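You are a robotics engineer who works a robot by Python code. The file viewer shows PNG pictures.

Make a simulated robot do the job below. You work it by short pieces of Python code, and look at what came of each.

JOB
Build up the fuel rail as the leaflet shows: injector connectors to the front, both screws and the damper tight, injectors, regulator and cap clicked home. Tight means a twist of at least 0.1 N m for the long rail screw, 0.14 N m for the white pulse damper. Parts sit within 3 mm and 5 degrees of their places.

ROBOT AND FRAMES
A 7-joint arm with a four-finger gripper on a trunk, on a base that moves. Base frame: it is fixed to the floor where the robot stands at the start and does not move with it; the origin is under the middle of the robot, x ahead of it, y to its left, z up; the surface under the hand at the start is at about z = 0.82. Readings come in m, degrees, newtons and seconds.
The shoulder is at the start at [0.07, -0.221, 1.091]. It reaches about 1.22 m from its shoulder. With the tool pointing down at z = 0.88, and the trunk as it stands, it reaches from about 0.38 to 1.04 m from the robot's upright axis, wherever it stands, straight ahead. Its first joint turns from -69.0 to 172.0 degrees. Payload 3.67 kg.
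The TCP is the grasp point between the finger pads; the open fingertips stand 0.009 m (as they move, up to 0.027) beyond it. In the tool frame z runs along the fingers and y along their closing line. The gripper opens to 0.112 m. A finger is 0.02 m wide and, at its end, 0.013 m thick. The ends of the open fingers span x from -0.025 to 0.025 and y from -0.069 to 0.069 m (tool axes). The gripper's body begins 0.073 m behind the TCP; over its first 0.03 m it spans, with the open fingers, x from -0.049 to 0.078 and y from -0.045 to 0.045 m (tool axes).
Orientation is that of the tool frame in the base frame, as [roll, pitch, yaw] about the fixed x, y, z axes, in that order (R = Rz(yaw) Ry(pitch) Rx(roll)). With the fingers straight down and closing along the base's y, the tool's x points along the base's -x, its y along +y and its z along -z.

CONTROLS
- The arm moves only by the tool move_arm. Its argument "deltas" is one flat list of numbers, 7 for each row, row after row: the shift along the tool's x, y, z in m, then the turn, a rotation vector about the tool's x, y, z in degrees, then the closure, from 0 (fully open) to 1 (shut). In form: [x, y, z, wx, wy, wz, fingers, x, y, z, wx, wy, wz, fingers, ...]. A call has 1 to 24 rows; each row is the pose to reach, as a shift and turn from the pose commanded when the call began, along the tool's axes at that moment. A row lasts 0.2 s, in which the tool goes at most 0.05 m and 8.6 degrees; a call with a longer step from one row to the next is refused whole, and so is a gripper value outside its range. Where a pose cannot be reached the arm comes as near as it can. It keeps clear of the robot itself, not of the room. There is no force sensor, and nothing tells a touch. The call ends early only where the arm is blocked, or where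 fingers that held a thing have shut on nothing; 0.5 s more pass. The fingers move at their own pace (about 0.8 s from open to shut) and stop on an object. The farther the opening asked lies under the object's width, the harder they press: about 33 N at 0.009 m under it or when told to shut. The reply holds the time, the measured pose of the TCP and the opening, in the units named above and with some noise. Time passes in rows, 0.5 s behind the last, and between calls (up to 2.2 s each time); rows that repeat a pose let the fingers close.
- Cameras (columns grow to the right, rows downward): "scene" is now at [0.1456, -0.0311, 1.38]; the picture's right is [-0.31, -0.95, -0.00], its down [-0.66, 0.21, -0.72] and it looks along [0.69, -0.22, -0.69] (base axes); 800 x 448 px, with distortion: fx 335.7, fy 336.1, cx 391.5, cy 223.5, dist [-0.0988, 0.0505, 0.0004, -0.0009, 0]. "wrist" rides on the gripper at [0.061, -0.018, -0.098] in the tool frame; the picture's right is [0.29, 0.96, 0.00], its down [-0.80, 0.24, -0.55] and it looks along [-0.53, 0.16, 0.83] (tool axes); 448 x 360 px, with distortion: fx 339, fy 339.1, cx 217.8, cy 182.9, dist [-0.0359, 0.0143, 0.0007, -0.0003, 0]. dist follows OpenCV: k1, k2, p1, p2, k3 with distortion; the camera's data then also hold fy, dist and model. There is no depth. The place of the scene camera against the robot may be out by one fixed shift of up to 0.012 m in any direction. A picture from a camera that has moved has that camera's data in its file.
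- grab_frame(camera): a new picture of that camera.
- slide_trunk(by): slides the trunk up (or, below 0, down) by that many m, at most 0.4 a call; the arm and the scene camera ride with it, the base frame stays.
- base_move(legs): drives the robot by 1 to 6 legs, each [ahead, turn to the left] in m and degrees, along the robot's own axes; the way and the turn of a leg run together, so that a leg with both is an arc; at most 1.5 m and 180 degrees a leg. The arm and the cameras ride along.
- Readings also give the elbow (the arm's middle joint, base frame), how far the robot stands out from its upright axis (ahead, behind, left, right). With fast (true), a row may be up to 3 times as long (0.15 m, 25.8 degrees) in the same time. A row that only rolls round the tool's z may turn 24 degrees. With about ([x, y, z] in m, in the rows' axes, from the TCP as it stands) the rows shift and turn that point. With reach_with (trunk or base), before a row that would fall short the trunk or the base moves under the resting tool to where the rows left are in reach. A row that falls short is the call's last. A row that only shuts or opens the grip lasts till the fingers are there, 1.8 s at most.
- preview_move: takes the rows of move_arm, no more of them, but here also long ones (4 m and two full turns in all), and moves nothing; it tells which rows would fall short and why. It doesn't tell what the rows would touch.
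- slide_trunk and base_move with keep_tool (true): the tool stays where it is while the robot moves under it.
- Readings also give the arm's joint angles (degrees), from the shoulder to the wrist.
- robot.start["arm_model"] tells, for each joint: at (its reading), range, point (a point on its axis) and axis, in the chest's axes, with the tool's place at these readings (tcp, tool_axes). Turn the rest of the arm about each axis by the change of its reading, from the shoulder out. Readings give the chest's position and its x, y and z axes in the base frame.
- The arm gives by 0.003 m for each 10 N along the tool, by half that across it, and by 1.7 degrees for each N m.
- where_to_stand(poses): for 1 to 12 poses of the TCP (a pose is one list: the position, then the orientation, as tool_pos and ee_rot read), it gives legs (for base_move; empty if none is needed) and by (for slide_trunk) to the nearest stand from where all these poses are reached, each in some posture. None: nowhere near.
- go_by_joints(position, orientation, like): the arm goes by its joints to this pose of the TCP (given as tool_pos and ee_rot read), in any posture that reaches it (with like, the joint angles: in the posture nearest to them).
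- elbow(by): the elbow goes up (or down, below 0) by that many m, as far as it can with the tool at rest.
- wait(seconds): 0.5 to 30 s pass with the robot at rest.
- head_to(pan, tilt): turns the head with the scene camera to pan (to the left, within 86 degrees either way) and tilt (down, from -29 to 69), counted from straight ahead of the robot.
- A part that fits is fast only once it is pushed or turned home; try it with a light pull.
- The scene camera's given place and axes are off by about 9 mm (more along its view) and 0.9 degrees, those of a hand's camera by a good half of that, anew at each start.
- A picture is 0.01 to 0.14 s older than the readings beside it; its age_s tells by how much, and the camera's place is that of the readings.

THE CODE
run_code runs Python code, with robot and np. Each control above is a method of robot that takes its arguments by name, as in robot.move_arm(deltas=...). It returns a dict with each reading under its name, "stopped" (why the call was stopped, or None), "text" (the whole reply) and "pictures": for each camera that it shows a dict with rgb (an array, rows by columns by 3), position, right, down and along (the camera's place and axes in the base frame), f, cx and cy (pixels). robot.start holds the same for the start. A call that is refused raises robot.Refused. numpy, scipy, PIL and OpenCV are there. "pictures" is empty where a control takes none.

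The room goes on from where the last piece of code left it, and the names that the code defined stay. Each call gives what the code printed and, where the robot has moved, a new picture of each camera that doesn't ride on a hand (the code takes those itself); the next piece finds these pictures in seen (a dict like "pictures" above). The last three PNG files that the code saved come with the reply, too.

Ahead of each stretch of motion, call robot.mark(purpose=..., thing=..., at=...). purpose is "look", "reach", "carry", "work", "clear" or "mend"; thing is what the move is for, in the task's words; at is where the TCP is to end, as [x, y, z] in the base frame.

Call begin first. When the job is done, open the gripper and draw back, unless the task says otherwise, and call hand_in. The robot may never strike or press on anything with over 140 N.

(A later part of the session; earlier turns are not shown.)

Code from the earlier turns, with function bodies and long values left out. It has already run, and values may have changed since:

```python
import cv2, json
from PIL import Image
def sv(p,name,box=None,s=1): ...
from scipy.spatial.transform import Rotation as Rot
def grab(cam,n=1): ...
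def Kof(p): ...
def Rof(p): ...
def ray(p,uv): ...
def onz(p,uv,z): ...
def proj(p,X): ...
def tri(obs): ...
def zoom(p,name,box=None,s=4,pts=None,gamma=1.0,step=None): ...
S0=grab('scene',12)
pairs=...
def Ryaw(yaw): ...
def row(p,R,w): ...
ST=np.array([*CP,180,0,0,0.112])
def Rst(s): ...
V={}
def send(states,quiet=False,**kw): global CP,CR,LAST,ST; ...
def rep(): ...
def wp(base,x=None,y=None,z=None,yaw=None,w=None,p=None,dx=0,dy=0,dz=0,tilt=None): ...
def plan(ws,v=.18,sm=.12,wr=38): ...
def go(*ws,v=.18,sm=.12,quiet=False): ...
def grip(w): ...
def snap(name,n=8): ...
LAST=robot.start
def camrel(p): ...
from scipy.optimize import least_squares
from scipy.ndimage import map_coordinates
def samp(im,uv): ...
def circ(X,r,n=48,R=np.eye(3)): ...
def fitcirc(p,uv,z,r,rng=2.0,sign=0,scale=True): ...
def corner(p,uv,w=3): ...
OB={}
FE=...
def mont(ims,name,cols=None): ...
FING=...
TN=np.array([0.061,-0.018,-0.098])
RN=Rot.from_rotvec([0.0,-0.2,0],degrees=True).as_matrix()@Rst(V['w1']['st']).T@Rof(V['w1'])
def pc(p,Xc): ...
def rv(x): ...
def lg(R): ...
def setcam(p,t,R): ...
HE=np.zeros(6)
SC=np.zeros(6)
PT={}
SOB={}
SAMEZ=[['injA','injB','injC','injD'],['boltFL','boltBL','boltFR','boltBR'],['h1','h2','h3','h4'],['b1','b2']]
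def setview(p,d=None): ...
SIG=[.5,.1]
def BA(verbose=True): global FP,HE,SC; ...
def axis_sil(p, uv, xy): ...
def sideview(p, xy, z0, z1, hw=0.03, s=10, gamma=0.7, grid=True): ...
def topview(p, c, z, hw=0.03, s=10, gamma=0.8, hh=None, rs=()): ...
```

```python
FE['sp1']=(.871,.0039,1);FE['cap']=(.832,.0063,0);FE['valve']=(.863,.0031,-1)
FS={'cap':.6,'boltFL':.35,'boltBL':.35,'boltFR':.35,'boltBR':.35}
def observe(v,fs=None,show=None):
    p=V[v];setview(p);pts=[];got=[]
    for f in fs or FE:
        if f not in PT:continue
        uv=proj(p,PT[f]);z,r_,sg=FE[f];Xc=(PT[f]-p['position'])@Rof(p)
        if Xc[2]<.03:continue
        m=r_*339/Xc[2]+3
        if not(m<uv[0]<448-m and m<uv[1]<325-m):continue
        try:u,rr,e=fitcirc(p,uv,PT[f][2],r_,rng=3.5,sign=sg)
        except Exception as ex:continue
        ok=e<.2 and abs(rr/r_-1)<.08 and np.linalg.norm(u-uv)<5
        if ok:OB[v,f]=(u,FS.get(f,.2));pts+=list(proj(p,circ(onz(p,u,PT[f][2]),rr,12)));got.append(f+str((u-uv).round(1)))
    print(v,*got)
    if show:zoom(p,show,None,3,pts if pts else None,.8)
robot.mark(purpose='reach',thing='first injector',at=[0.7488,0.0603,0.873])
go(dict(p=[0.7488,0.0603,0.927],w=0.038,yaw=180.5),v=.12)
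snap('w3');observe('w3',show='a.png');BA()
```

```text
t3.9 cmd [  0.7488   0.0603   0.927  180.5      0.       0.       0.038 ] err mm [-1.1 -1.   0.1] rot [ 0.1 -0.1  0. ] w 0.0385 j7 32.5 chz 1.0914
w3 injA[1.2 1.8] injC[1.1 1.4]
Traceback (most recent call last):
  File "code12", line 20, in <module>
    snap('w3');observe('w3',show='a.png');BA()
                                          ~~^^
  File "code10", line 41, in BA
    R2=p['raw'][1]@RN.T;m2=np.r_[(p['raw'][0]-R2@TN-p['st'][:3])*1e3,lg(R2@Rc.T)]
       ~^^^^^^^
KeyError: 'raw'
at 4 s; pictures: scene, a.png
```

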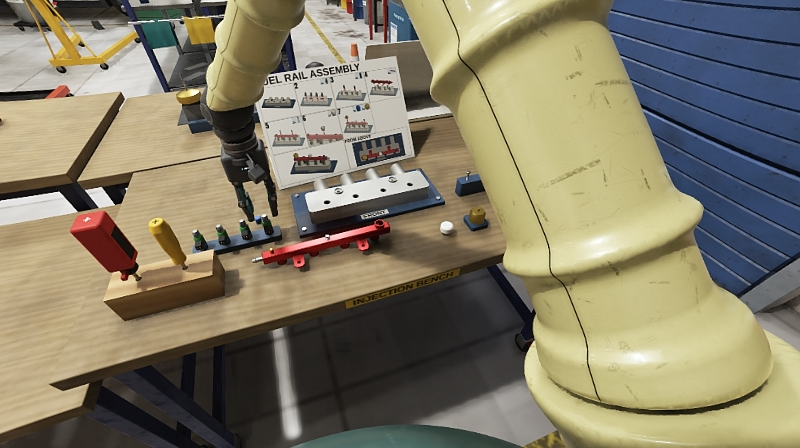

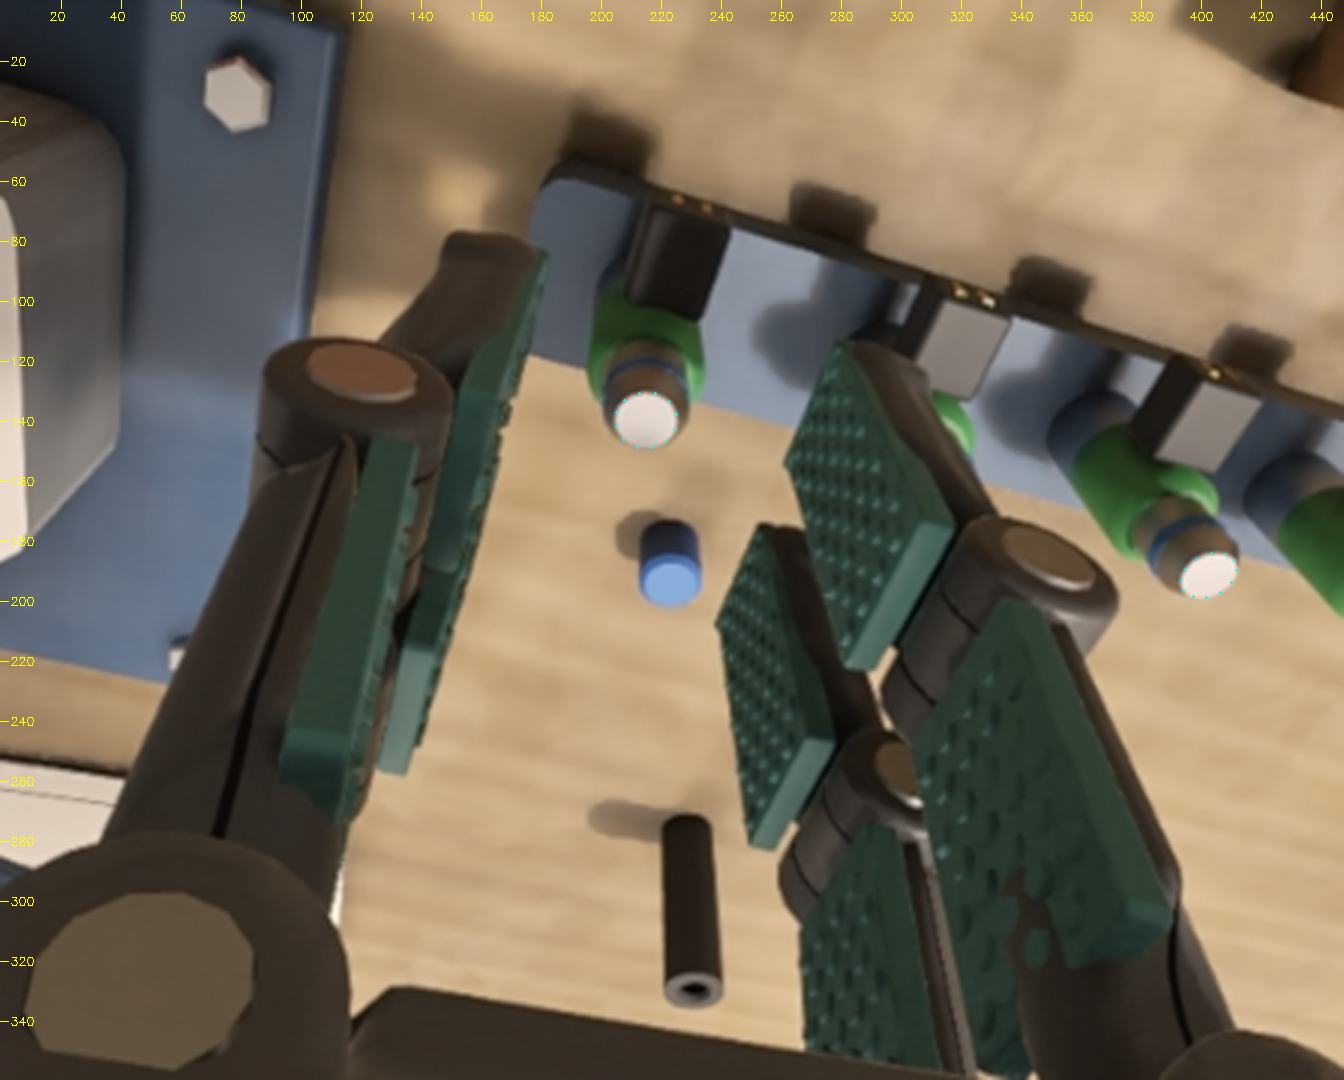

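```python
def snap(name,n=8):
    p=grab('wrist',n);p['st']=ST.copy();p['rd']={k:v for k,v in LAST.items() if k not in('pictures','arm_model')};p['raw']=(p['position'].copy(),Rof(p));V[name]=p;setview(p);return p
def add(v,f,uv=None,sg=None,rng=2.5):
    z,r_,s=FE[f];z=PT[f][2] if f in PT else z
    if uv is None:uv=proj(V[v],PT[f])
    u,rr,e=fitcirc(V[v],uv,z,r_,rng=rng,sign=s);OB[v,f]=(u,sg or FS.get(f,.2));print(v,f,u.round(1),(u-uv).round(1),'r',round(rr*1e3,2),'e',round(e,2))
snap('w3');observe('w3')
add('w3','boltFL',(79,31.5),.5);add('w3','sp1',(231,329))
# cap: top face picked by eye
for v,uv in {'w0':(207.8,192.2),'w1':(219.9,168.4),'w2':(220.1,161),'w3':(223,193)}.items():OB[v,'cap']=(np.array(uv),.5)
FING['w3']=[(183,84.5),(np.nan,np.nan),(np.nan,np.nan),(np.nan,np.nan),(278.2,113.5),(260.7,154.3),(252.5,173.8),(238,207.5)]
BA()
for k in V: 
    p=V[k];print(k,((np.array(p['rd']['tool_pos'])-p['P'])*1e3).round(1),((p['raw'][0]-p['R']@TN-p['P'])*1e3).round(1),lg(p['raw'][1]@RN.T@p['R'].T).round(2))
```

```text
w3 injA[1.2 1.8] injC[1.1 1.4]
w3 boltFL [78.9 31.4] [-0.1 -0.1] r 5.7 e 0.33
w3 sp1 [231.  330.4] [0.  1.4] r 4.25 e 0.07
HE [ 4.8  -1.84 -2.19 -0.56  0.13 -0.39] [0.74 0.43 1.31 0.14 0.15 0.08] SC [-17.01   0.62   7.88  -0.36  -0.34  -0.91] rms 0.27 fing rms 0.54 [24.7  5.  -0.  56.   9.1 42.6 19.  29.9 24.2 19.4 26.1]
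bad []
w0 [ 0.2  -0.01 -0.04  0.01 -0.05 -0.  ]
w1 [0.39 0.33 0.1  0.02 0.14 0.02]
w2 [-0.5  -0.61  0.14 -0.12  0.11  0.05]
w3 [-0.53 -0.7  -0.06  0.03 -0.11 -0.02]
blk [0.6763 0.1677 0.8866] [0.84 0.87 1.84]
boltBL [ 0.8707 -0.0185  0.8337] [1.6  0.73 1.96]
boltFL [ 0.7347 -0.0197  0.8337] [0.97 0.62 1.95]
cap [0.8129 0.0866 0.8324] [1.82 0.8  2.84]
injA [0.7486 0.0603 0.8875] [0.87 0.42 1.55]
injB [0.7481 0.1103 0.8875] [0.88 0.5  1.55]
injC [0.7476 0.1605 0.8875] [0.88 0.67 1.55]
injD [0.7471 0.2107 0.8875] [0.9  0.84 1.55]
leaf [0.9308 0.0245 0.8187] [5.53 0.8  5.81]
sp1 [0.9101 0.124  0.8716] [1.74 0.82 1.95]
valve [0.6625 0.0566 0.8638] [0.85 0.47 1.94]
w0 [-0.8  0.3 -0.2] [ 0.2 -2.8 -0.7] [-0.03  0.01  0.03]
w1 [0.8 0.6 0.6] [ 0.8 -0.4 -0.2] [-0.02  0.06 -0.02]
w2 [-0.5 -0.4  0.1] [-0.  -0.1  0.1] [-0.    0.07 -0.  ]
w3 [-0.6 -0.3  0.2] [-0.9 -1.9  0.5] [ 0.04 -0.13 -0.1 ]
at 4 s; pictures: none, as the robot has not moved
```

```python
go(dict(p=[0.7491,0.061,0.874],w=0.032),v=.08)
snap('w4');observe('w4')
grip(0.0)
snap('g1')
mont([zoom(V['w4'],None,(120,50,340,300),3,gamma=.7),zoom(V['g1'],None,(120,50,340,300),3,gamma=.7)],'a.png')
```

```text
t5.4 cmd [  0.7491   0.061    0.874  180.5      0.       0.       0.032 ] err mm [-0.5 -0.6 -1.5] rot [ 0.1 -0.1  0. ] w 0.0324 j7 32.7 chz 1.0914
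w4 injA[ 1.1 -0.4]
t6.2 cmd [  0.7491   0.061    0.874  180.5      0.       0.       0.    ] err mm [-0.8 -1.2  0.5] rot [0.1 0.  0. ] w 0.0169 j7 32.7 chz 1.0914
at 6 s; pictures: scene, a.png
```

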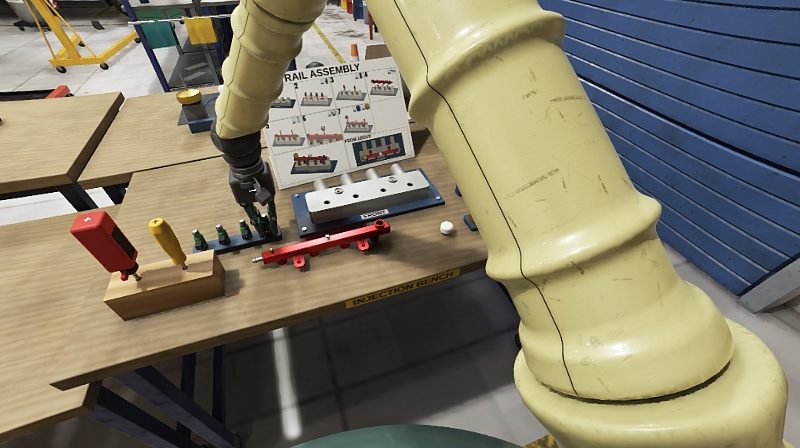

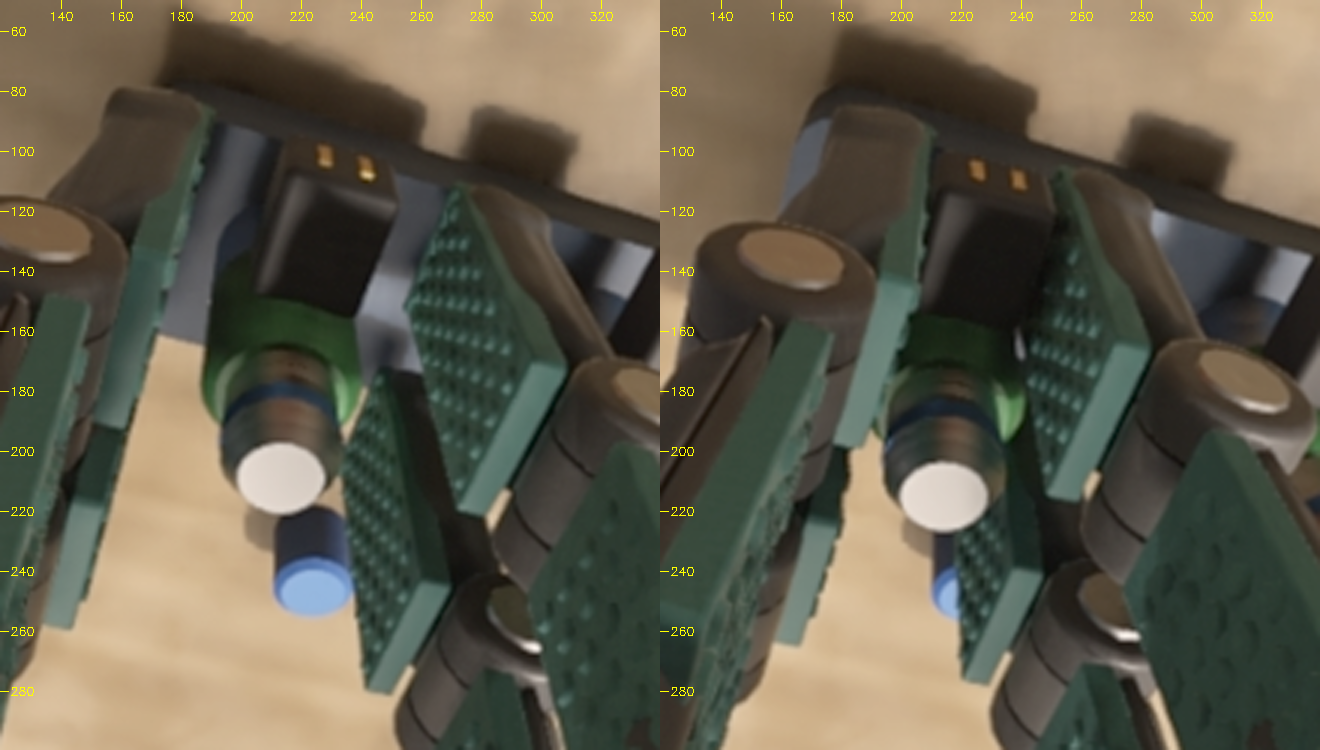

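```python
for f,uv in {'h1':(326.5,201.8),'h2':(355,195.6),'h3':(382.7,189.7),'h4':(409.3,183.9)}.items():
    FE[f]=(.87,.0068,1);u,rr,e=fitcirc(S0,uv,.87,.0068,sign=1);SOB[f]=(u,.25);print(f,u,rr,e)
add('w0','h1',(61.7,141.7),.3)
for f,uv in {'boltFL':(303.8,228.4),'boltBL':(296.2,195),'boltFR':(437.5,197.2)}.items():
    FE[f]=(.833,.0056,-1);u,rr,e=fitcirc(S0,uv,.833,.0056,sign=-1);SOB[f]=(u,.4);print(f,u,rr,e)
BA(['h1','h2','h3','h4','boltFR'])
def intool(p,uv,zt,r,sign=-1,rng=3):
    # circle held in the hand, at tool depth zt
    z=(p['P']+p['R']@[0,0,zt])[2];u,rr,e=fitcirc(p,uv,z,r,rng=rng,sign=sign);X=p['R'].T@(onz(p,u,z)-p['P'])
    print('uv',u.round(1),'tool mm',(X*1e3).round(2),'r',round(rr*1e3,2),'e',round(e,2));return X
intool(V['w4'],(213,209),-.0138,.0048);intool(V['g1'],(214,215),-.0138,.0048)
def shift(a,b,box):
    A=cv2.cvtColor(a['rgb'],cv2.COLOR_RGB2GRAY).astype(np.float32);B=cv2.cvtColor(b['rgb'],cv2.COLOR_RGB2GRAY).astype(np.float32)
    T=A[box[1]:box[3],box[0]:box[2]];m=14;x0=max(0,box[0]-m);y0=max(0,box[1]-m);S=B[y0:box[3]+m,x0:box[2]+m]
    c=cv2.matchTemplate(S,T,cv2.TM_CCOEFF_NORMED);j,i=np.unravel_index(c.argmax(),c.shape)
    sub=lambda a,b,c:.5*(a-c)/(a-2*b+c)
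    di=sub(*c[j,i-1:i+2]) if 0<i<c.shape[1]-1 else 0;dj=sub(*c[j-1:j+2,i]) if 0<j<c.shape[0]-1 else 0
    return np.round([x0+i+di-box[0],y0+j+dj-box[1],c.max()],2)
print(shift(V['w4'],V['g1'],(20,10,90,70)))
mont([zoom(V['w4'],None,None,2),zoom(V['g1'],None,None,2)],'a.png')
```

```text
h1 [326.477  201.8835] 0.006872101811800837 0.1137616887655651
h2 [355.1753 195.775 ] 0.006709969212721302 0.08744418040683438
h3 [382.839  189.8296] 0.0064281871179977515 0.09326332711866892
h4 [409.4217 183.9879] 0.006961373257979925 0.09748272172399378
w0 h1 [ 61.8 141.7] [0.1 0. ] r 7.06 e 0.16
boltFL [303.8718 228.0598] 0.005546885888914303 0.017732463478890327
boltBL [296.1923 194.7318] 0.004981217747579838 0.0990972458316952
boltFR [437.4922 197.2838] 0.005408688834832899 0.09686085496963186
HE [ 4.68 -1.77 -2.25 -0.53  0.2  -0.38] [0.73 0.37 1.31 0.11 0.13 0.07] SC [-18.03  -0.12   9.29  -0.27  -0.26  -0.95] rms 0.25 fing rms 0.53 [24.7  5.  -0.  56.   9.1 42.6 19.  29.9 24.3 19.4 26.2]
bad []
boltFR [ 0.739  -0.3699  0.8344] [3.17 2.48 1.94]
h1 [ 0.7688 -0.0857  0.8708] [1.81 0.93 2.77]
h2 [ 0.7692 -0.1574  0.8708] [2.41 1.42 2.78]
h3 [ 0.77   -0.2293  0.8708] [2.42 1.8  2.78]
h4 [ 0.7715 -0.3017  0.8708] [2.52 2.2  2.78]
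uv [213.1 209.2] tool mm [  1.    -0.48 -13.8 ] r 4.7 e 0.08
uv [214.2 215.3] tool mm [ -1.31   0.57 -13.8 ] r 4.72 e 0.07
[-0.8   2.31  0.99]
at 6 s; pictures: a.png
```

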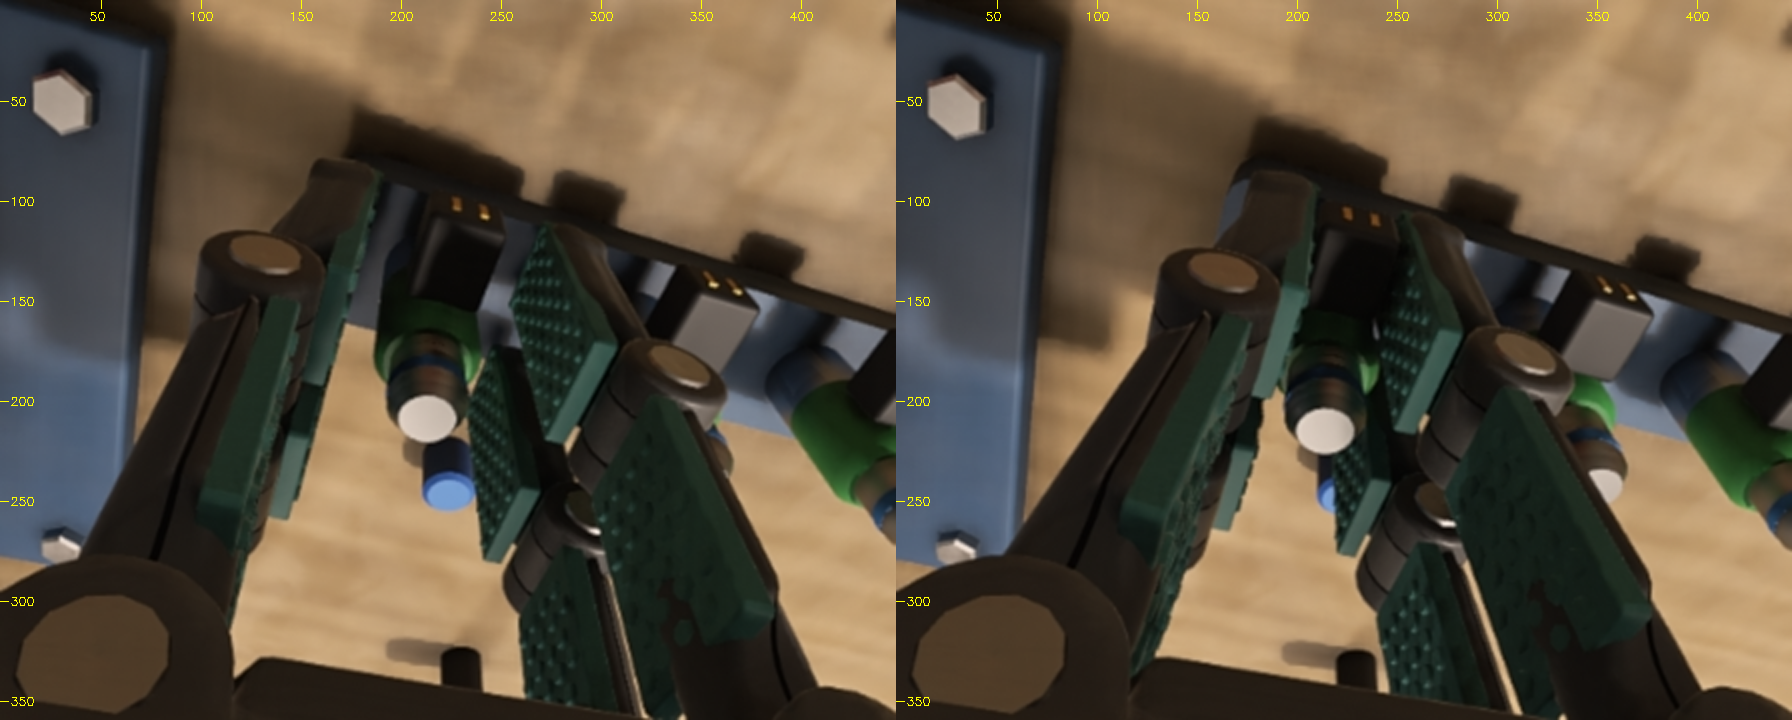

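```python
robot.mark(purpose='carry',thing='first injector',at=[0.768,-0.086,0.912])
go(dict(dz=.03,dx=-.001,v=.07),dict(p=[0.752,0.04,0.965]),dict(p=[0.762,-0.04,0.985]))
snap('w5');intool(V['w5'],(214,215),-.0138,.0048)
observe('w5',['h1','h2','boltFL','boltBL','injB','injC','injD','sp1'],'a.png')
```

```text
t8.3 cmd [  0.762  -0.04    0.985 180.5     0.      0.      0.   ] err mm [0.8 0.7 0.1] rot [0.1 0.  0.1] w 0.0169 j7 26.5 chz 1.0913
uv [214.1 215.4] tool mm [ -1.33   0.57 -13.8 ] r 4.71 e 0.06
w5 h2[-2.1 -1.1] injB[-0.6 -2.1]
at 8 s; pictures: scene, a.png
```

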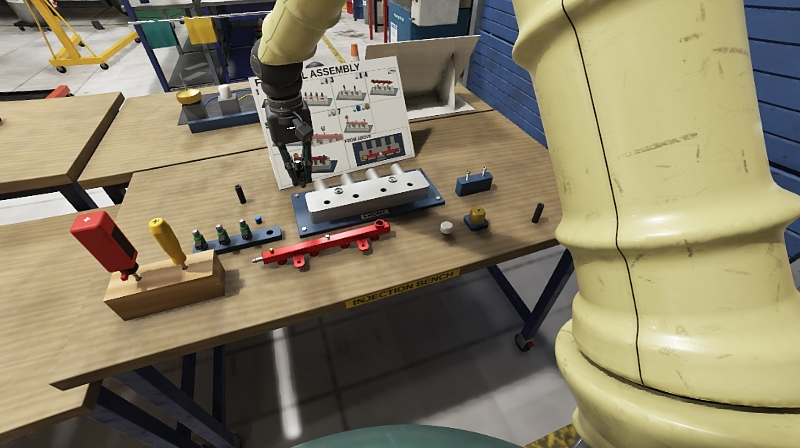

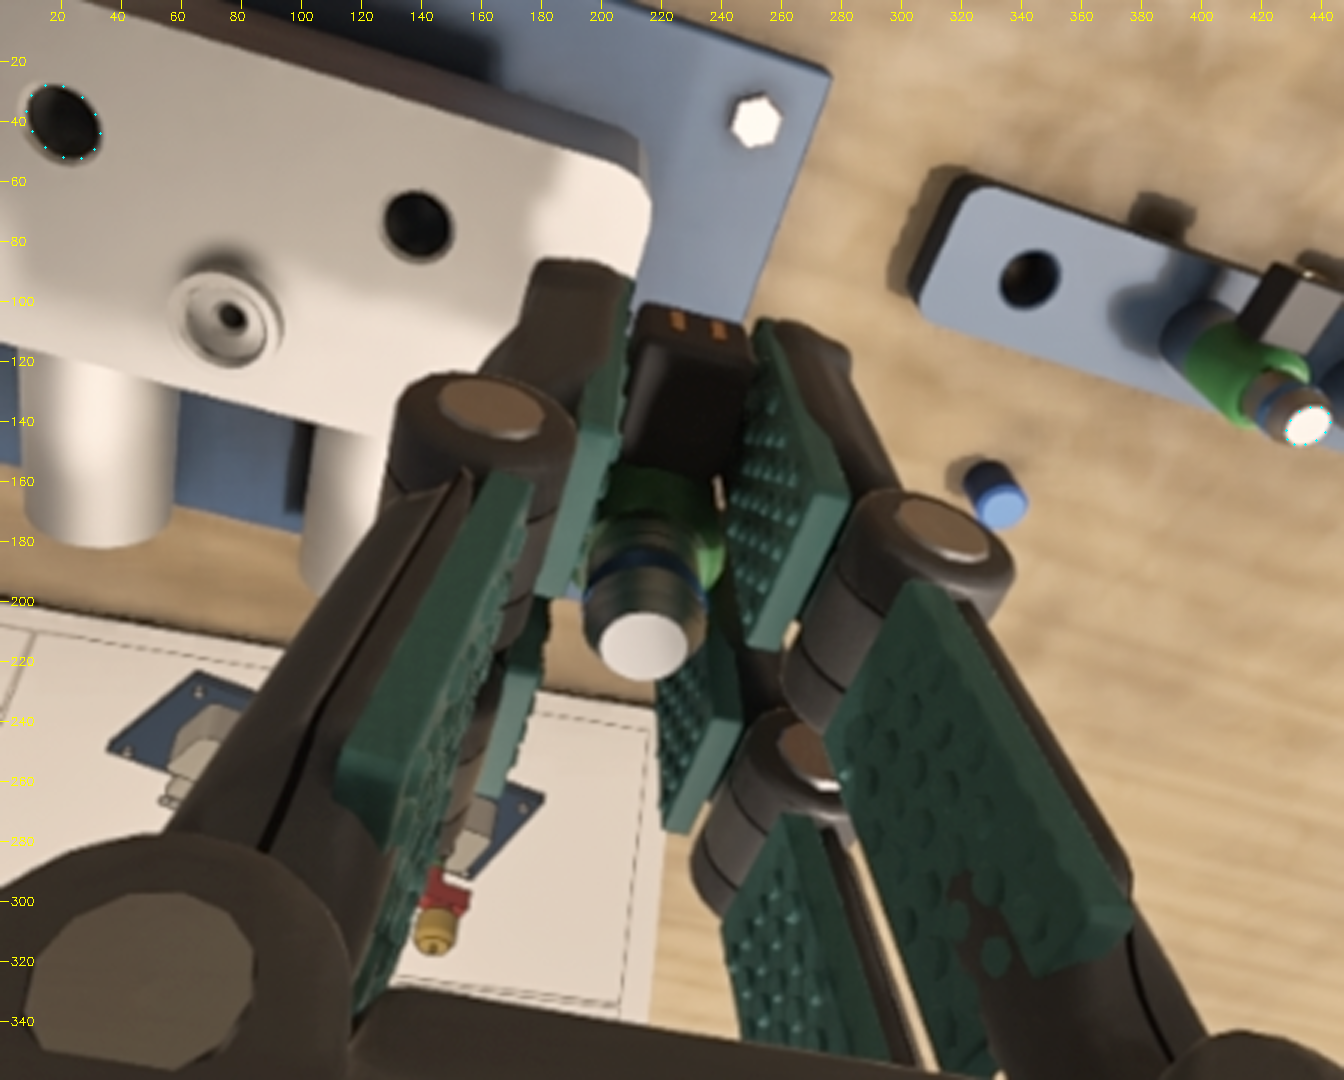

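```python
p=V['w5']
add('w5','h1',(139,75),.25);add('w5','h2',(21,41),.3);add('w5','boltFL',(251.7,40.3))
OB['w5','cap']=(np.array([333.3,169]),.5);OB['w4','cap']=(np.array([223.9,246.2]),.5);add('w4','boltFL',(29.5,51.5),.6)
OB['w5','leaf']=(corner(p,(224,236)),.7)
FE['rA']=(.834,.0068,1);add('w5','rA',(342.8,93))
FE['b1']=(.871,.0026,1);add('w5','b1',(77.3,105))
SOB['b1']=(np.array([337.8,190.9]),.5)
BA()
mont([topview(p,PT['h1'],PT['h1'][2],.016,16,rs=(6.5,7.5)),topview(p,PT['h2'],PT['h1'][2],.016,16,rs=(6.5,7.5)),topview(p,PT['b1'],PT['b1'][2],.016,16,rs=(2.5,),gamma=1.5)],'a.png')
print(onz(p,OB['w5','rA'][0],.834),onz(p,OB['w5','rA'][0],.836))
```

```text
w5 h1 [139.1  75.7] [0.1 0.7] r 7.62 e 0.2
w5 h2 [20.7 40.4] [-0.3 -0.6] r 7.0 e 0.1
w5 boltFL [251.6  40.6] [-0.1  0.3] r 5.24 e 0.25
w4 boltFL [29.5 52.2] [0.  0.7] r 5.14 e 0.46
w5 rA [342.9  93. ] [ 0.1 -0. ] r 7.88 e 0.08
w5 b1 [ 77. 105.] [-0.3  0. ] r 2.96 e 0.14
HE [ 4.63 -1.71 -2.25 -0.52  0.22 -0.35] [0.72 0.36 1.31 0.11 0.12 0.07] SC [-20.19  -1.46   9.14  -0.13  -0.34  -1.  ] rms 0.35 fing rms 0.53 [24.7  5.  -0.  56.   9.1 42.6 19.  29.9 24.3 19.3 26.2]
bad []
w0 [ 0.13 -0.04  0.03 -0.01 -0.05  0.02]
w1 [0.32 0.23 0.05 0.01 0.16 0.03]
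w2 [-0.7  -0.79  0.1  -0.15  0.14  0.05]
w3 [-0.85 -0.95 -0.14  0.01 -0.11 -0.01]
w4 [ 0.22 -0.44 -0.73  0.06 -0.02 -0.03]
w5 [ 0.59  0.55  0.21  0.12 -0.05 -0.02]
b1 [ 0.8003 -0.1216  0.8719] [1.61 0.96 3.05]
blk [0.676  0.1676 0.8863] [0.79 0.81 1.77]
boltBL [ 0.8698 -0.0188  0.834 ] [1.16 0.55 1.56]
boltFL [ 0.7342 -0.02    0.834 ] [0.81 0.41 1.55]
boltFR [ 0.7375 -0.3705  0.834 ] [2.67 2.02 1.56]
cap [0.812  0.086  0.8331] [1.07 0.53 1.7 ]
h1 [ 0.7702 -0.0865  0.8689] [0.96 0.5  1.86]
h2 [ 0.7701 -0.1587  0.869 ] [0.99 0.87 1.86]
h3 [ 0.7709 -0.2307  0.869 ] [1.66 1.28 1.86]
h4 [ 0.7722 -0.3032  0.869 ] [1.82 1.55 1.86]
injA [0.7484 0.0601 0.887 ] [0.79 0.34 1.43]
injB [0.7478 0.1102 0.8871] [0.79 0.41 1.43]
injC [0.7474 0.1604 0.8871] [0.8  0.53 1.43]
injD [0.7469 0.2106 0.8871] [0.82 0.66 1.43]
leaf [0.9264 0.0241 0.8221] [2.38 0.61 2.73]
sp1 [0.9095 0.1236 0.8713] [1.63 0.69 1.85]
valve [0.6622 0.0564 0.8631] [0.79 0.4  1.85]
[0.7483 0.0598 0.834 ] [0.7479 0.0589 0.836 ]
at 8 s; pictures: a.png
```

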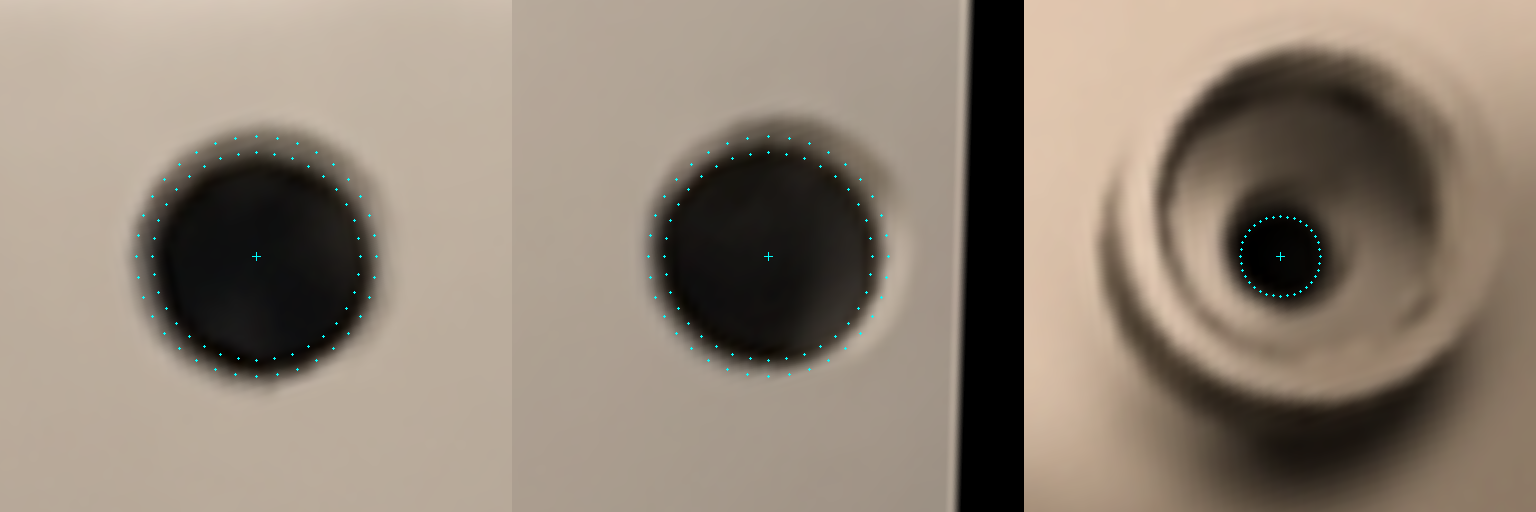

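```python
def fitcirc(p,uv,z,r,rng=2.0,sign=0,scale=True,arc=None):
    uv=np.array(uv,float);k=1
    for it in range(3):
        X=onz(p,uv,z);c=proj(p,circ(X,r*k));t=np.roll(c,-1,0)-np.roll(c,1,0);n=np.c_[t[:,1],-t[:,0]];n/=np.linalg.norm(n,axis=1)[:,None]
        n*=np.sign(np.sum(n*(c-uv),1))[:,None]
        s=np.arange(-rng,rng+.01,.1);I=samp(p['rgb'],c[:,None]+n[:,None]*s[None,:,None])
        if sign==2:I=np.log(np.clip(I,0,None)+40)
        G=np.gradient(I,axis=1)
        g=np.linalg.norm(G,axis=2) if sign==0 else np.sign(sign)*G.sum(2)
        j=g.argmax(1);d=s[j];w=np.clip(g.max(1),0,None);w=np.minimum(w/(np.median(w)+1e-9),1.2)*((j>0)&(j<len(s)-1))
        if arc is not None:w=w*arc(c,n)
        A=np.c_[n,np.sum(n*(c-uv),1)*(1 if scale else 0)]
        x=least_squares(lambda x:np.r_[w*(A@x-d),x[2]*.3],np.zeros(3),loss='cauchy',f_scale=.25).x
        uv=uv+x[:2];k*=1+x[2];rng=max(1.2,rng*.7)
    return uv,r*k,float(np.median(np.abs(A@x-d)[w>0 if arc is not None else slice(None)]))
for f in('h1','h2','h3','h4'):FE[f]=(.868,.0067,2);SOB[f]=(SOB[f][0],.4)
FE['rA']=(.833,.0067,2);FE['b1']=(.871,.003,2)
add('w5','h1');add('w5','h2');add('w0','h1',sg=.6);OB.pop(('w5','rA'))
BA(['h1','h2','h3','h4','b1'])
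mont([topview(V[v],V[v]['P'][:2]+[-.014,0],V[v]['P'][2]-dz_,.016,14,gamma=.45) for v,dz_ in(('w3',.061),('w4',.0075),('w5',.0075))],'a.png')
```

```text
w5 h1 [138.6  74.5] [-0.5 -1. ] r 6.7 e 0.07
w5 h2 [20.6 40.5] [-0.2  0.1] r 6.81 e 0.07
w0 h1 [ 61.5 141.6] [-0.3 -0.4] r 6.47 e 0.22
HE [ 4.63 -1.69 -2.26 -0.51  0.22 -0.35] [0.72 0.36 1.31 0.11 0.12 0.07] SC [-19.63  -0.85   9.23  -0.22  -0.32  -0.97] rms 0.33 fing rms 0.53 [24.7  5.  -0.  56.   9.1 42.6 19.  29.9 24.3 19.3 26.2]
bad []
b1 [ 0.8001 -0.1214  0.8724] [1.64 0.98 3.14]
h1 [ 0.7694 -0.0867  0.8698] [1.   0.52 2.08]
h2 [ 0.77   -0.1583  0.8698] [1.03 0.96 2.08]
h3 [ 0.7707 -0.2304  0.8698] [2.33 1.63 2.08]
h4 [ 0.7721 -0.3029  0.8698] [2.49 1.92 2.08]
at 8 s; pictures: a.png
```

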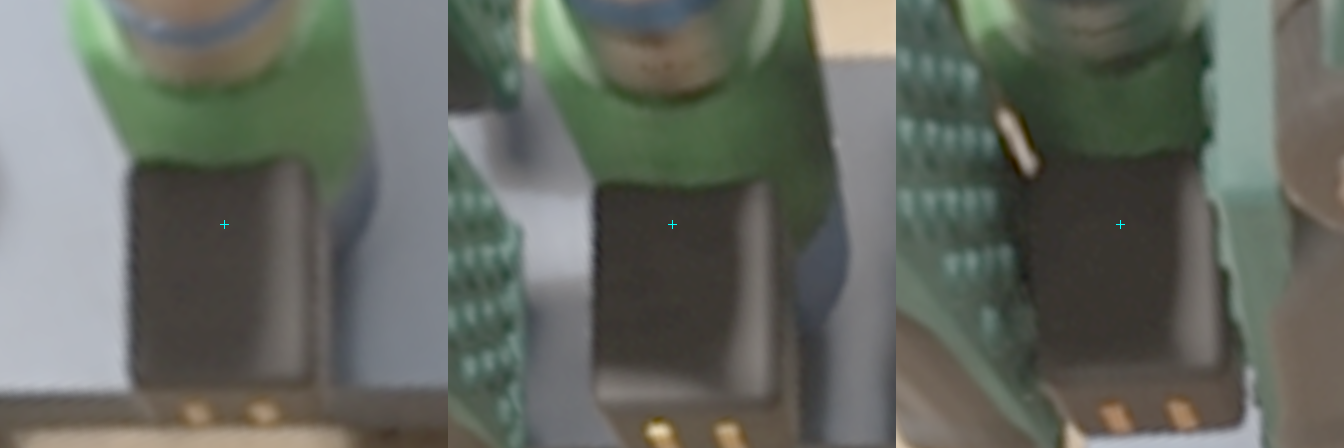

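```python
def toolpt(p,uv,zt):
    d=p['R'].T@ray(p,uv);o=p['R'].T@(p['position']-p['P']);return o+d*(zt-o[2])/d[2]
def pins(p):
    im=p['rgb'].astype(float)[90:122,214:254];w=np.clip(im[...,0]-im[...,2]-30,0,None)
    dark=cv2.morphologyEx(im[...,0].astype(np.uint8),cv2.MORPH_OPEN,np.ones((1,9),np.uint8))<105;w*=dark
    n,l,st,c=cv2.connectedComponentsWithStats((w>12).astype(np.uint8));o=1+np.argsort(-st[1:,4])[:2]
    Y,X=np.mgrid[90:122,214:254];return np.array([[(w*X)[l==k].sum()/w[l==k].sum(),(w*Y)[l==k].sum()/w[l==k].sum()] for k in o])
def injpose(p,uv=(214,214),zt=-.0138):
    T=intool(p,uv,zt,.0047,rng=4);q=pins(p);Pn=np.mean([toolpt(p,u,zt+.0275) for u in q],0);d=Pn-T
    a=-np.degrees(np.arctan2(d[1],d[0]));print('pins',q.round(1).tolist(),(d*1e3).round(1),'ccw',round(a,2));return T,a
_,A0=injpose(V['w4'],(213,209));T,a=injpose(V['w5'])
yaw=180.5-(a-A0);print(yaw)
h=PT['h1'];tg=h[:2]-[.001,.0003]
go(dict(p=[*tg,0.945],yaw=yaw),dict(z=.931,v=.08),v=.12)
snap('w6');observe('w6',['h1','h2','boltFL','b1'],'a.png');BA(['h1','h2','b1']);print(V['w6']['d'])
```

```text
uv [213.1 209.2] tool mm [  1.    -0.47 -13.8 ] r 4.7 e 0.08
pins [[241.8, 106.4], [228.0, 101.9]] [26.2  0.1 27.5] ccw -0.13
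uv [214.1 215.4] tool mm [ -1.34   0.57 -13.8 ] r 4.71 e 0.06
pins [[239.2, 109.8], [225.6, 106.2]] [26.9 -1.4 27.5] ccw 2.93
177.43863098263398
t9.7 cmd [  0.7684  -0.087    0.931  177.4386   0.       0.       0.    ] err mm [ 0.  -0.4  0.3] rot [ 0.21  0.19 -0.14] w 0.0169 j7 26.4 chz 1.0913
w6 h2[-0.1  0.3]
HE [ 4.62 -1.67 -2.29 -0.5   0.23 -0.34] [0.72 0.35 1.31 0.11 0.12 0.07] SC [-19.91  -0.93   9.41  -0.2   -0.32  -0.99] rms 0.33 fing rms 0.53 [24.7  5.  -0.  56.   9.1 42.6 19.  29.9 24.3 19.4 26.2]
bad []
b1 [ 0.8001 -0.1216  0.8722] [1.61 0.89 3.1 ]
h1 [ 0.7694 -0.0869  0.8696] [0.96 0.4  1.99]
h2 [ 0.77   -0.1586  0.8696] [0.98 0.73 1.99]
[ 0.0564 -0.2907 -0.1394  0.093   0.0763 -0.0732]
at 10 s; pictures: scene, a.png
```

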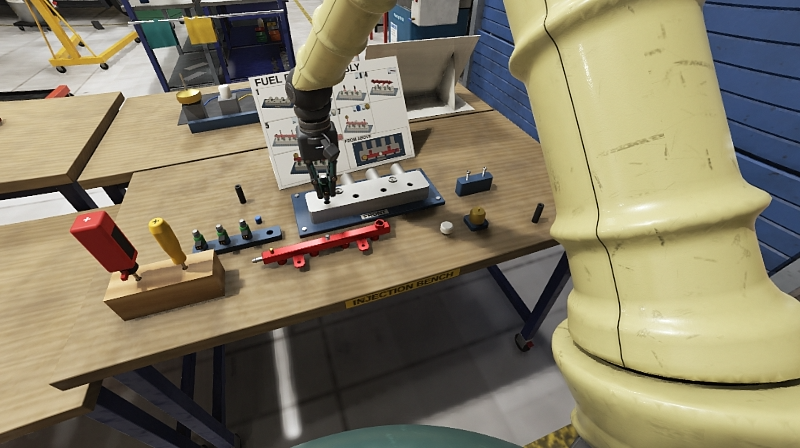

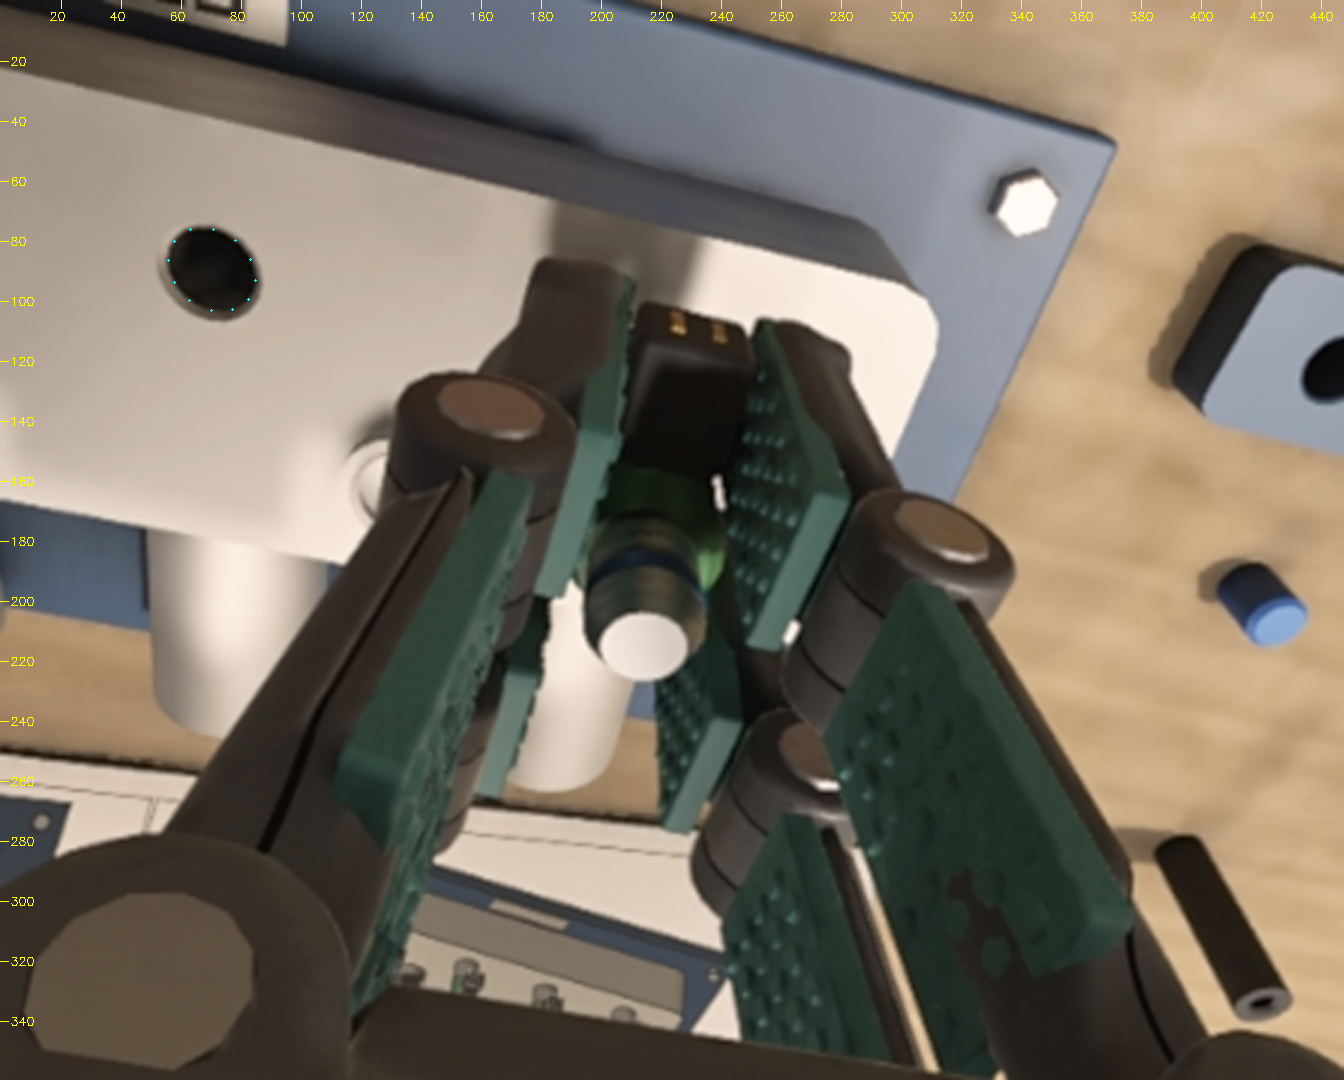

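```python
def rect(p,X,hw,s=4):
    A,B=np.meshgrid(np.arange(-hw,hw+1e-9,1e-3/s),np.arange(-hw,hw+1e-9,1e-3/s))
    W=np.stack([X[0]+A,X[1]+B,0*A+X[2]],-1);uv=pc(p,(W-p['position'])@Rof(p))
    g=p['rgb'].astype(np.float32).mean(2);return map_coordinates(g,[uv[...,1],uv[...,0]],order=3,mode='nearest').astype(np.float32)
def match(ref,cur,X,hw=.009,m=.008,s=4):
    # pixel in cur of the point X as seen in ref (horizontal patch)
    T=rect(ref,X,hw,s);S=rect(cur,X,hw+m,s);c=cv2.matchTemplate(S,T,cv2.TM_CCOEFF_NORMED);j,i=np.unravel_index(c.argmax(),c.shape)
    if not(0<i<c.shape[1]-1 and 0<j<c.shape[0]-1):return None,0
    sub=lambda a,b,c:.5*(a-c)/(a-2*b+c);n=(c.shape[0]-1)/2
    d=np.array([i+sub(*c[j,i-1:i+2])-n,j+sub(*c[j-1:j+2,i])-n,0])*1e-3/s
    return proj(cur,X+d),float(c.max())
def gauge(ref,name,Xs,hw=.009,new=True):
    cur=snap(name) if new else V[name];ref=V[ref];Xs=[PT[x] if isinstance(x,str) else np.array(x) for x in Xs]
    Rc=Rst(cur['st']);r=cur['rd'];m1=np.r_[(np.array(r['tool_pos'])-cur['st'][:3])*1e3,.5*lg(Rot.from_euler('xyz',r['ee_rot'],degrees=True).as_matrix()@Rc.T)+.5*lg(cur['raw'][1]@RN.T@Rc.T)]
    setview(cur,m1)
    for it in range(2):
        o=[(X,*match(ref,cur,X,hw,.005)) for X in Xs];sc=[round(c,2) for _,_,c in o];o=[a for a in o if a[2]>.85]
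        def res(d):
            setview(cur,d);return np.concatenate([(proj(cur,X)-u)/.12 for X,u,c in o]+[(d-m1)/[.7,.7,.7,.07,.07,.07]])
        s=least_squares(res,cur['d'].copy(),diff_step=None,loss='soft_l1');setview(cur,s.x)
    print(name,'actual',cur['P'].round(4),'dev',s.x.round(2),'match',sc,'rms',s.fun.std().round(2));return cur
def addm(v,f,ref,hw=.008,sg=.3):
    X=onz(V[ref],OB[ref,f][0],PT[f][2]);u,c=match(V[ref],V[v],X,hw,.004)
    if c>.8:OB[v,f]=(u,sg)
    print(v,f,'match',round(c,2),None if u is None else (u-proj(V[v],PT[f])).round(1))
addm('w6','boltFL','w5');add('w6','sp1',(420.5,334),.4);OB['w6','cap']=(np.array([425.2,207.2]),.5)
BA(['h1','h2','b1','sp1','cap']);print(V['w6']['d'])
def scene(n=8):
    p=grab('scene',n);p['raw']=(p['position'].copy(),Rof(p));dz=p['position'][2]-S0['raw'][0][2]
    setcam(p,S0['position']+[0,0,dz if abs(dz)>.002 else 0],Rof(S0));return p
S=scene();print(S['raw'][0]);mont([sideview(S,PT['h1'],.85,.95,.03,8)],'a.png')
```

```text
w6 boltFL match 0.98 [ 1.1 -0.5]
w6 sp1 [420.  333.8] [-0.5 -0.2] r 2.83 e 0.23
HE [ 4.56 -1.68 -2.24 -0.52  0.24 -0.34] [0.72 0.34 1.31 0.1  0.12 0.07] SC [-19.64  -1.13   9.28  -0.16  -0.31  -1.  ] rms 0.37 fing rms 0.53 [24.7  5.  -0.  56.   9.1 42.5 19.  29.9 24.3 19.3 26.2]
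bad []
b1 [ 0.8002 -0.1216  0.872 ] [1.6  0.89 3.09]
cap [0.8112 0.0858 0.8341] [0.93 0.49 1.54]
h1 [ 0.7695 -0.0869  0.8692] [0.95 0.4  1.95]
h2 [ 0.7701 -0.1588  0.8692] [0.97 0.72 1.95]
sp1 [0.9086 0.1233 0.8717] [1.11 0.55 1.54]
[ 0.2333 -0.5099 -0.2967  0.111   0.0376 -0.1495]
[ 0.1458 -0.031   1.3798]
at 10 s; pictures: a.png
```

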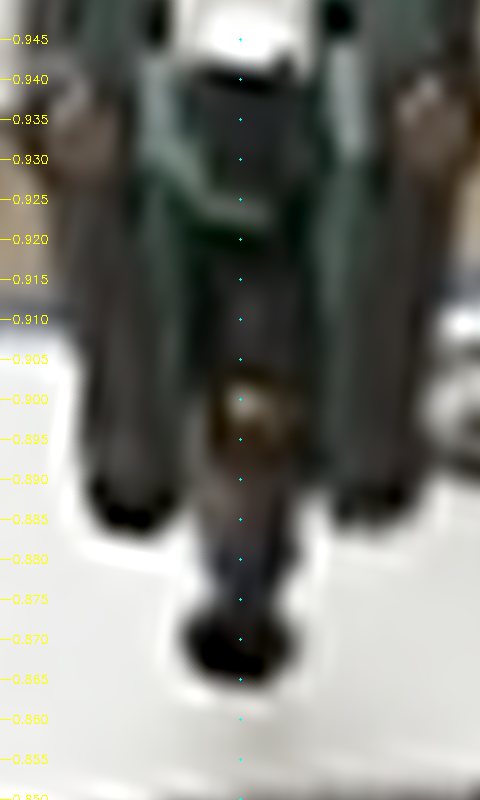

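```python
robot.mark(purpose='work',thing='first injector',at=[0.7684,-0.087,0.910])
go(dict(z=.9105),v=.03)
G=['h2','boltFL','cap']
p=gauge('w6','i1',G);injpose(p);
```

```text
t11.0 cmd [  0.7684  -0.087    0.9105 177.4386   0.       0.       0.    ] err mm [ 1.3 -0.3  0.6] rot [ 0.21  0.19 -0.14] w 0.0169 j7 27.0 chz 1.0918
i1 actual [ 0.7694 -0.0876  0.9105] dev [ 1.07 -0.52  0.01  0.28  0.18 -0.12] match [1.0, 0.99, 0.95] rms 0.25
uv [214.1 215.5] tool mm [ -1.38   0.57 -13.8 ] r 4.73 e 0.06
pins [[225.7, 108.2], [239.1, 110.8]] [26.4 -1.2 27.5] ccw 2.57
at 11 s; pictures: scene
```

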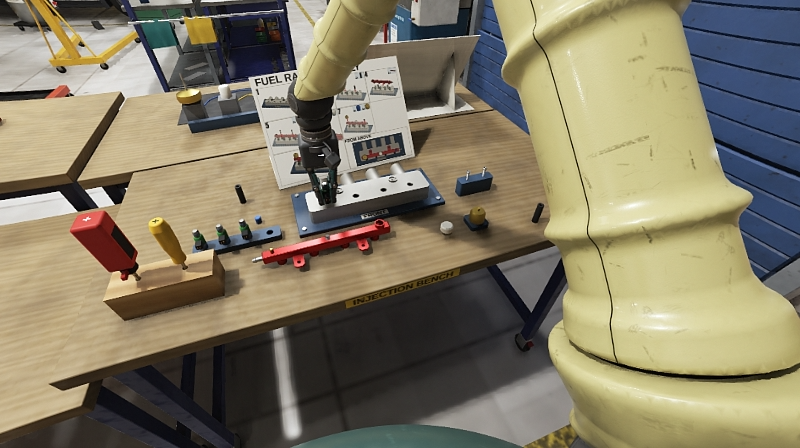

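```python
go(dict(z=.902,dx=.0003),v=.02)
p=gauge('w6','i2',G);injpose(p);
```

```text
t12.0 cmd [  0.7687  -0.087    0.902  177.4386   0.       0.       0.    ] err mm [-0.1 -0.4  7.7] rot [ 0.3  -0.11 -0.14] w 0.0169 j7 27.0 chz 1.0908
i2 actual [ 0.7688 -0.0871  0.9094] dev [ 0.11 -0.1   7.43  0.28 -0.15 -0.12] match [1.0, 0.99, 0.94] rms 0.27
uv [214.  214.8] tool mm [ -1.14   0.45 -13.79] r 4.76 e 0.06
pins [[225.7, 108.1], [239.0, 109.0]] [26.5 -1.2 27.5] ccw 2.59
at 12 s; pictures: scene
```

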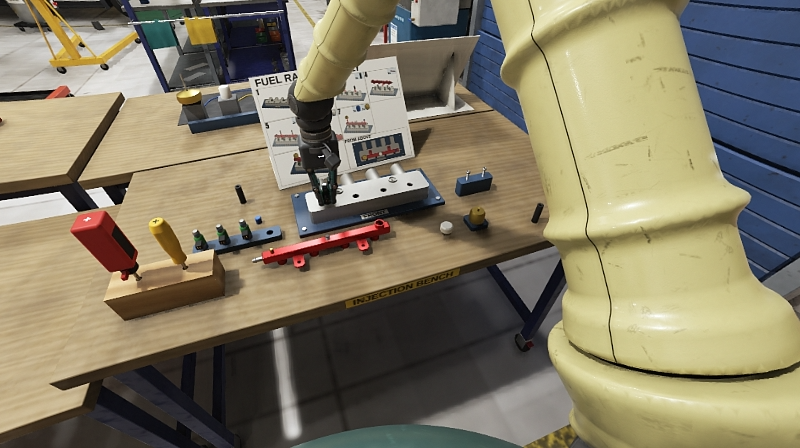

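```python
go(dict(z=.912),v=.03)
p=gauge('w6','i3',G);injpose(p);
```

```text
t12.8 cmd [  0.7687  -0.087    0.912  177.4386   0.       0.       0.    ] err mm [ 0.  -0.4 -2.3] rot [ 0.3  -0.01 -0.14] w 0.0169 j7 27.0 chz 1.0906
i3 actual [ 0.7688 -0.0871  0.9094] dev [ 0.17 -0.09 -2.56  0.27 -0.06 -0.12] match [1.0, 1.0, 0.95] rms 0.23
uv [214.  214.8] tool mm [ -1.11   0.45 -13.8 ] r 4.76 e 0.05
pins [[225.7, 108.1], [239.2, 109.2]] [26.5 -1.2 27.5] ccw 2.54
at 13 s; pictures: scene
```

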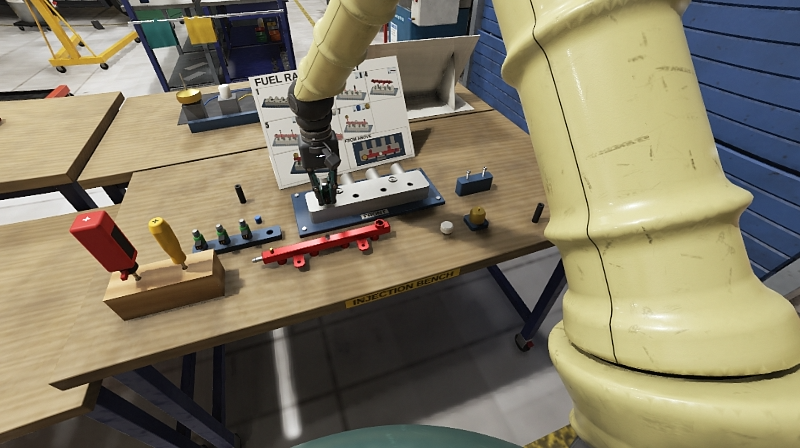

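```python
def bye(f):  # a part has left its start place: stop looking for it there
    FE0[f]=FE.pop(f)
FE0={};bye('injA');FE.pop('rA')
robot.mark(purpose='clear',thing='first injector',at=[0.7687,-0.087,0.968])
send([wp(ST,z=.9098,w=.034)])
robot.mark(purpose='reach',thing='second injector',at=[0.7468,0.11,0.874])
t=PT['injB'][:2]-[.001,.0003]
go(dict(z=.972,v=.14),dict(p=[t[0],t[1]-.03,.965],yaw=180.5,v=.22),dict(p=[*t,.927],v=.14))
snap('w7');observe('w7',['injB','injC','injD','sp1'],'a.png');BA(['injB','injC','injD']);print(V['w7']['d'])
```

```text
t13.6 cmd [  0.7687  -0.087    0.9098 177.4386   0.       0.       0.034 ] err mm [ 0.2 -0.6 -0.2] rot [-0.3   0.01 -0.14] w 0.0338 j7 27.1 chz 1.0909
t15.9 cmd [  0.7466   0.1098   0.927  180.5      0.       0.       0.034 ] err mm [-2.  -1.7  0.9] rot [ 0.  -0.2 -0.1] w 0.0338 j7 34.4 chz 1.0922
w7 injB[1.6 2.2] injD[1.2 1.5]
HE [ 4.6  -1.71 -2.22 -0.53  0.22 -0.33] [0.72 0.34 1.31 0.1  0.12 0.07] SC [-19.72  -1.19   9.18  -0.15  -0.32  -1.  ] rms 0.37 fing rms 0.53 [24.7  5.  -0.  56.   9.1 42.5 19.  29.9 24.3 19.3 26.2]
bad []
injB [0.7477 0.1101 0.8874] [0.77 0.37 1.4 ]
injC [0.7473 0.1602 0.8874] [0.78 0.48 1.4 ]
injD [0.7468 0.2103 0.8874] [0.79 0.59 1.4 ]
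[-0.743  -0.9898 -0.0783 -0.0037 -0.0795 -0.074 ]
at 16 s; pictures: scene, a.png
```

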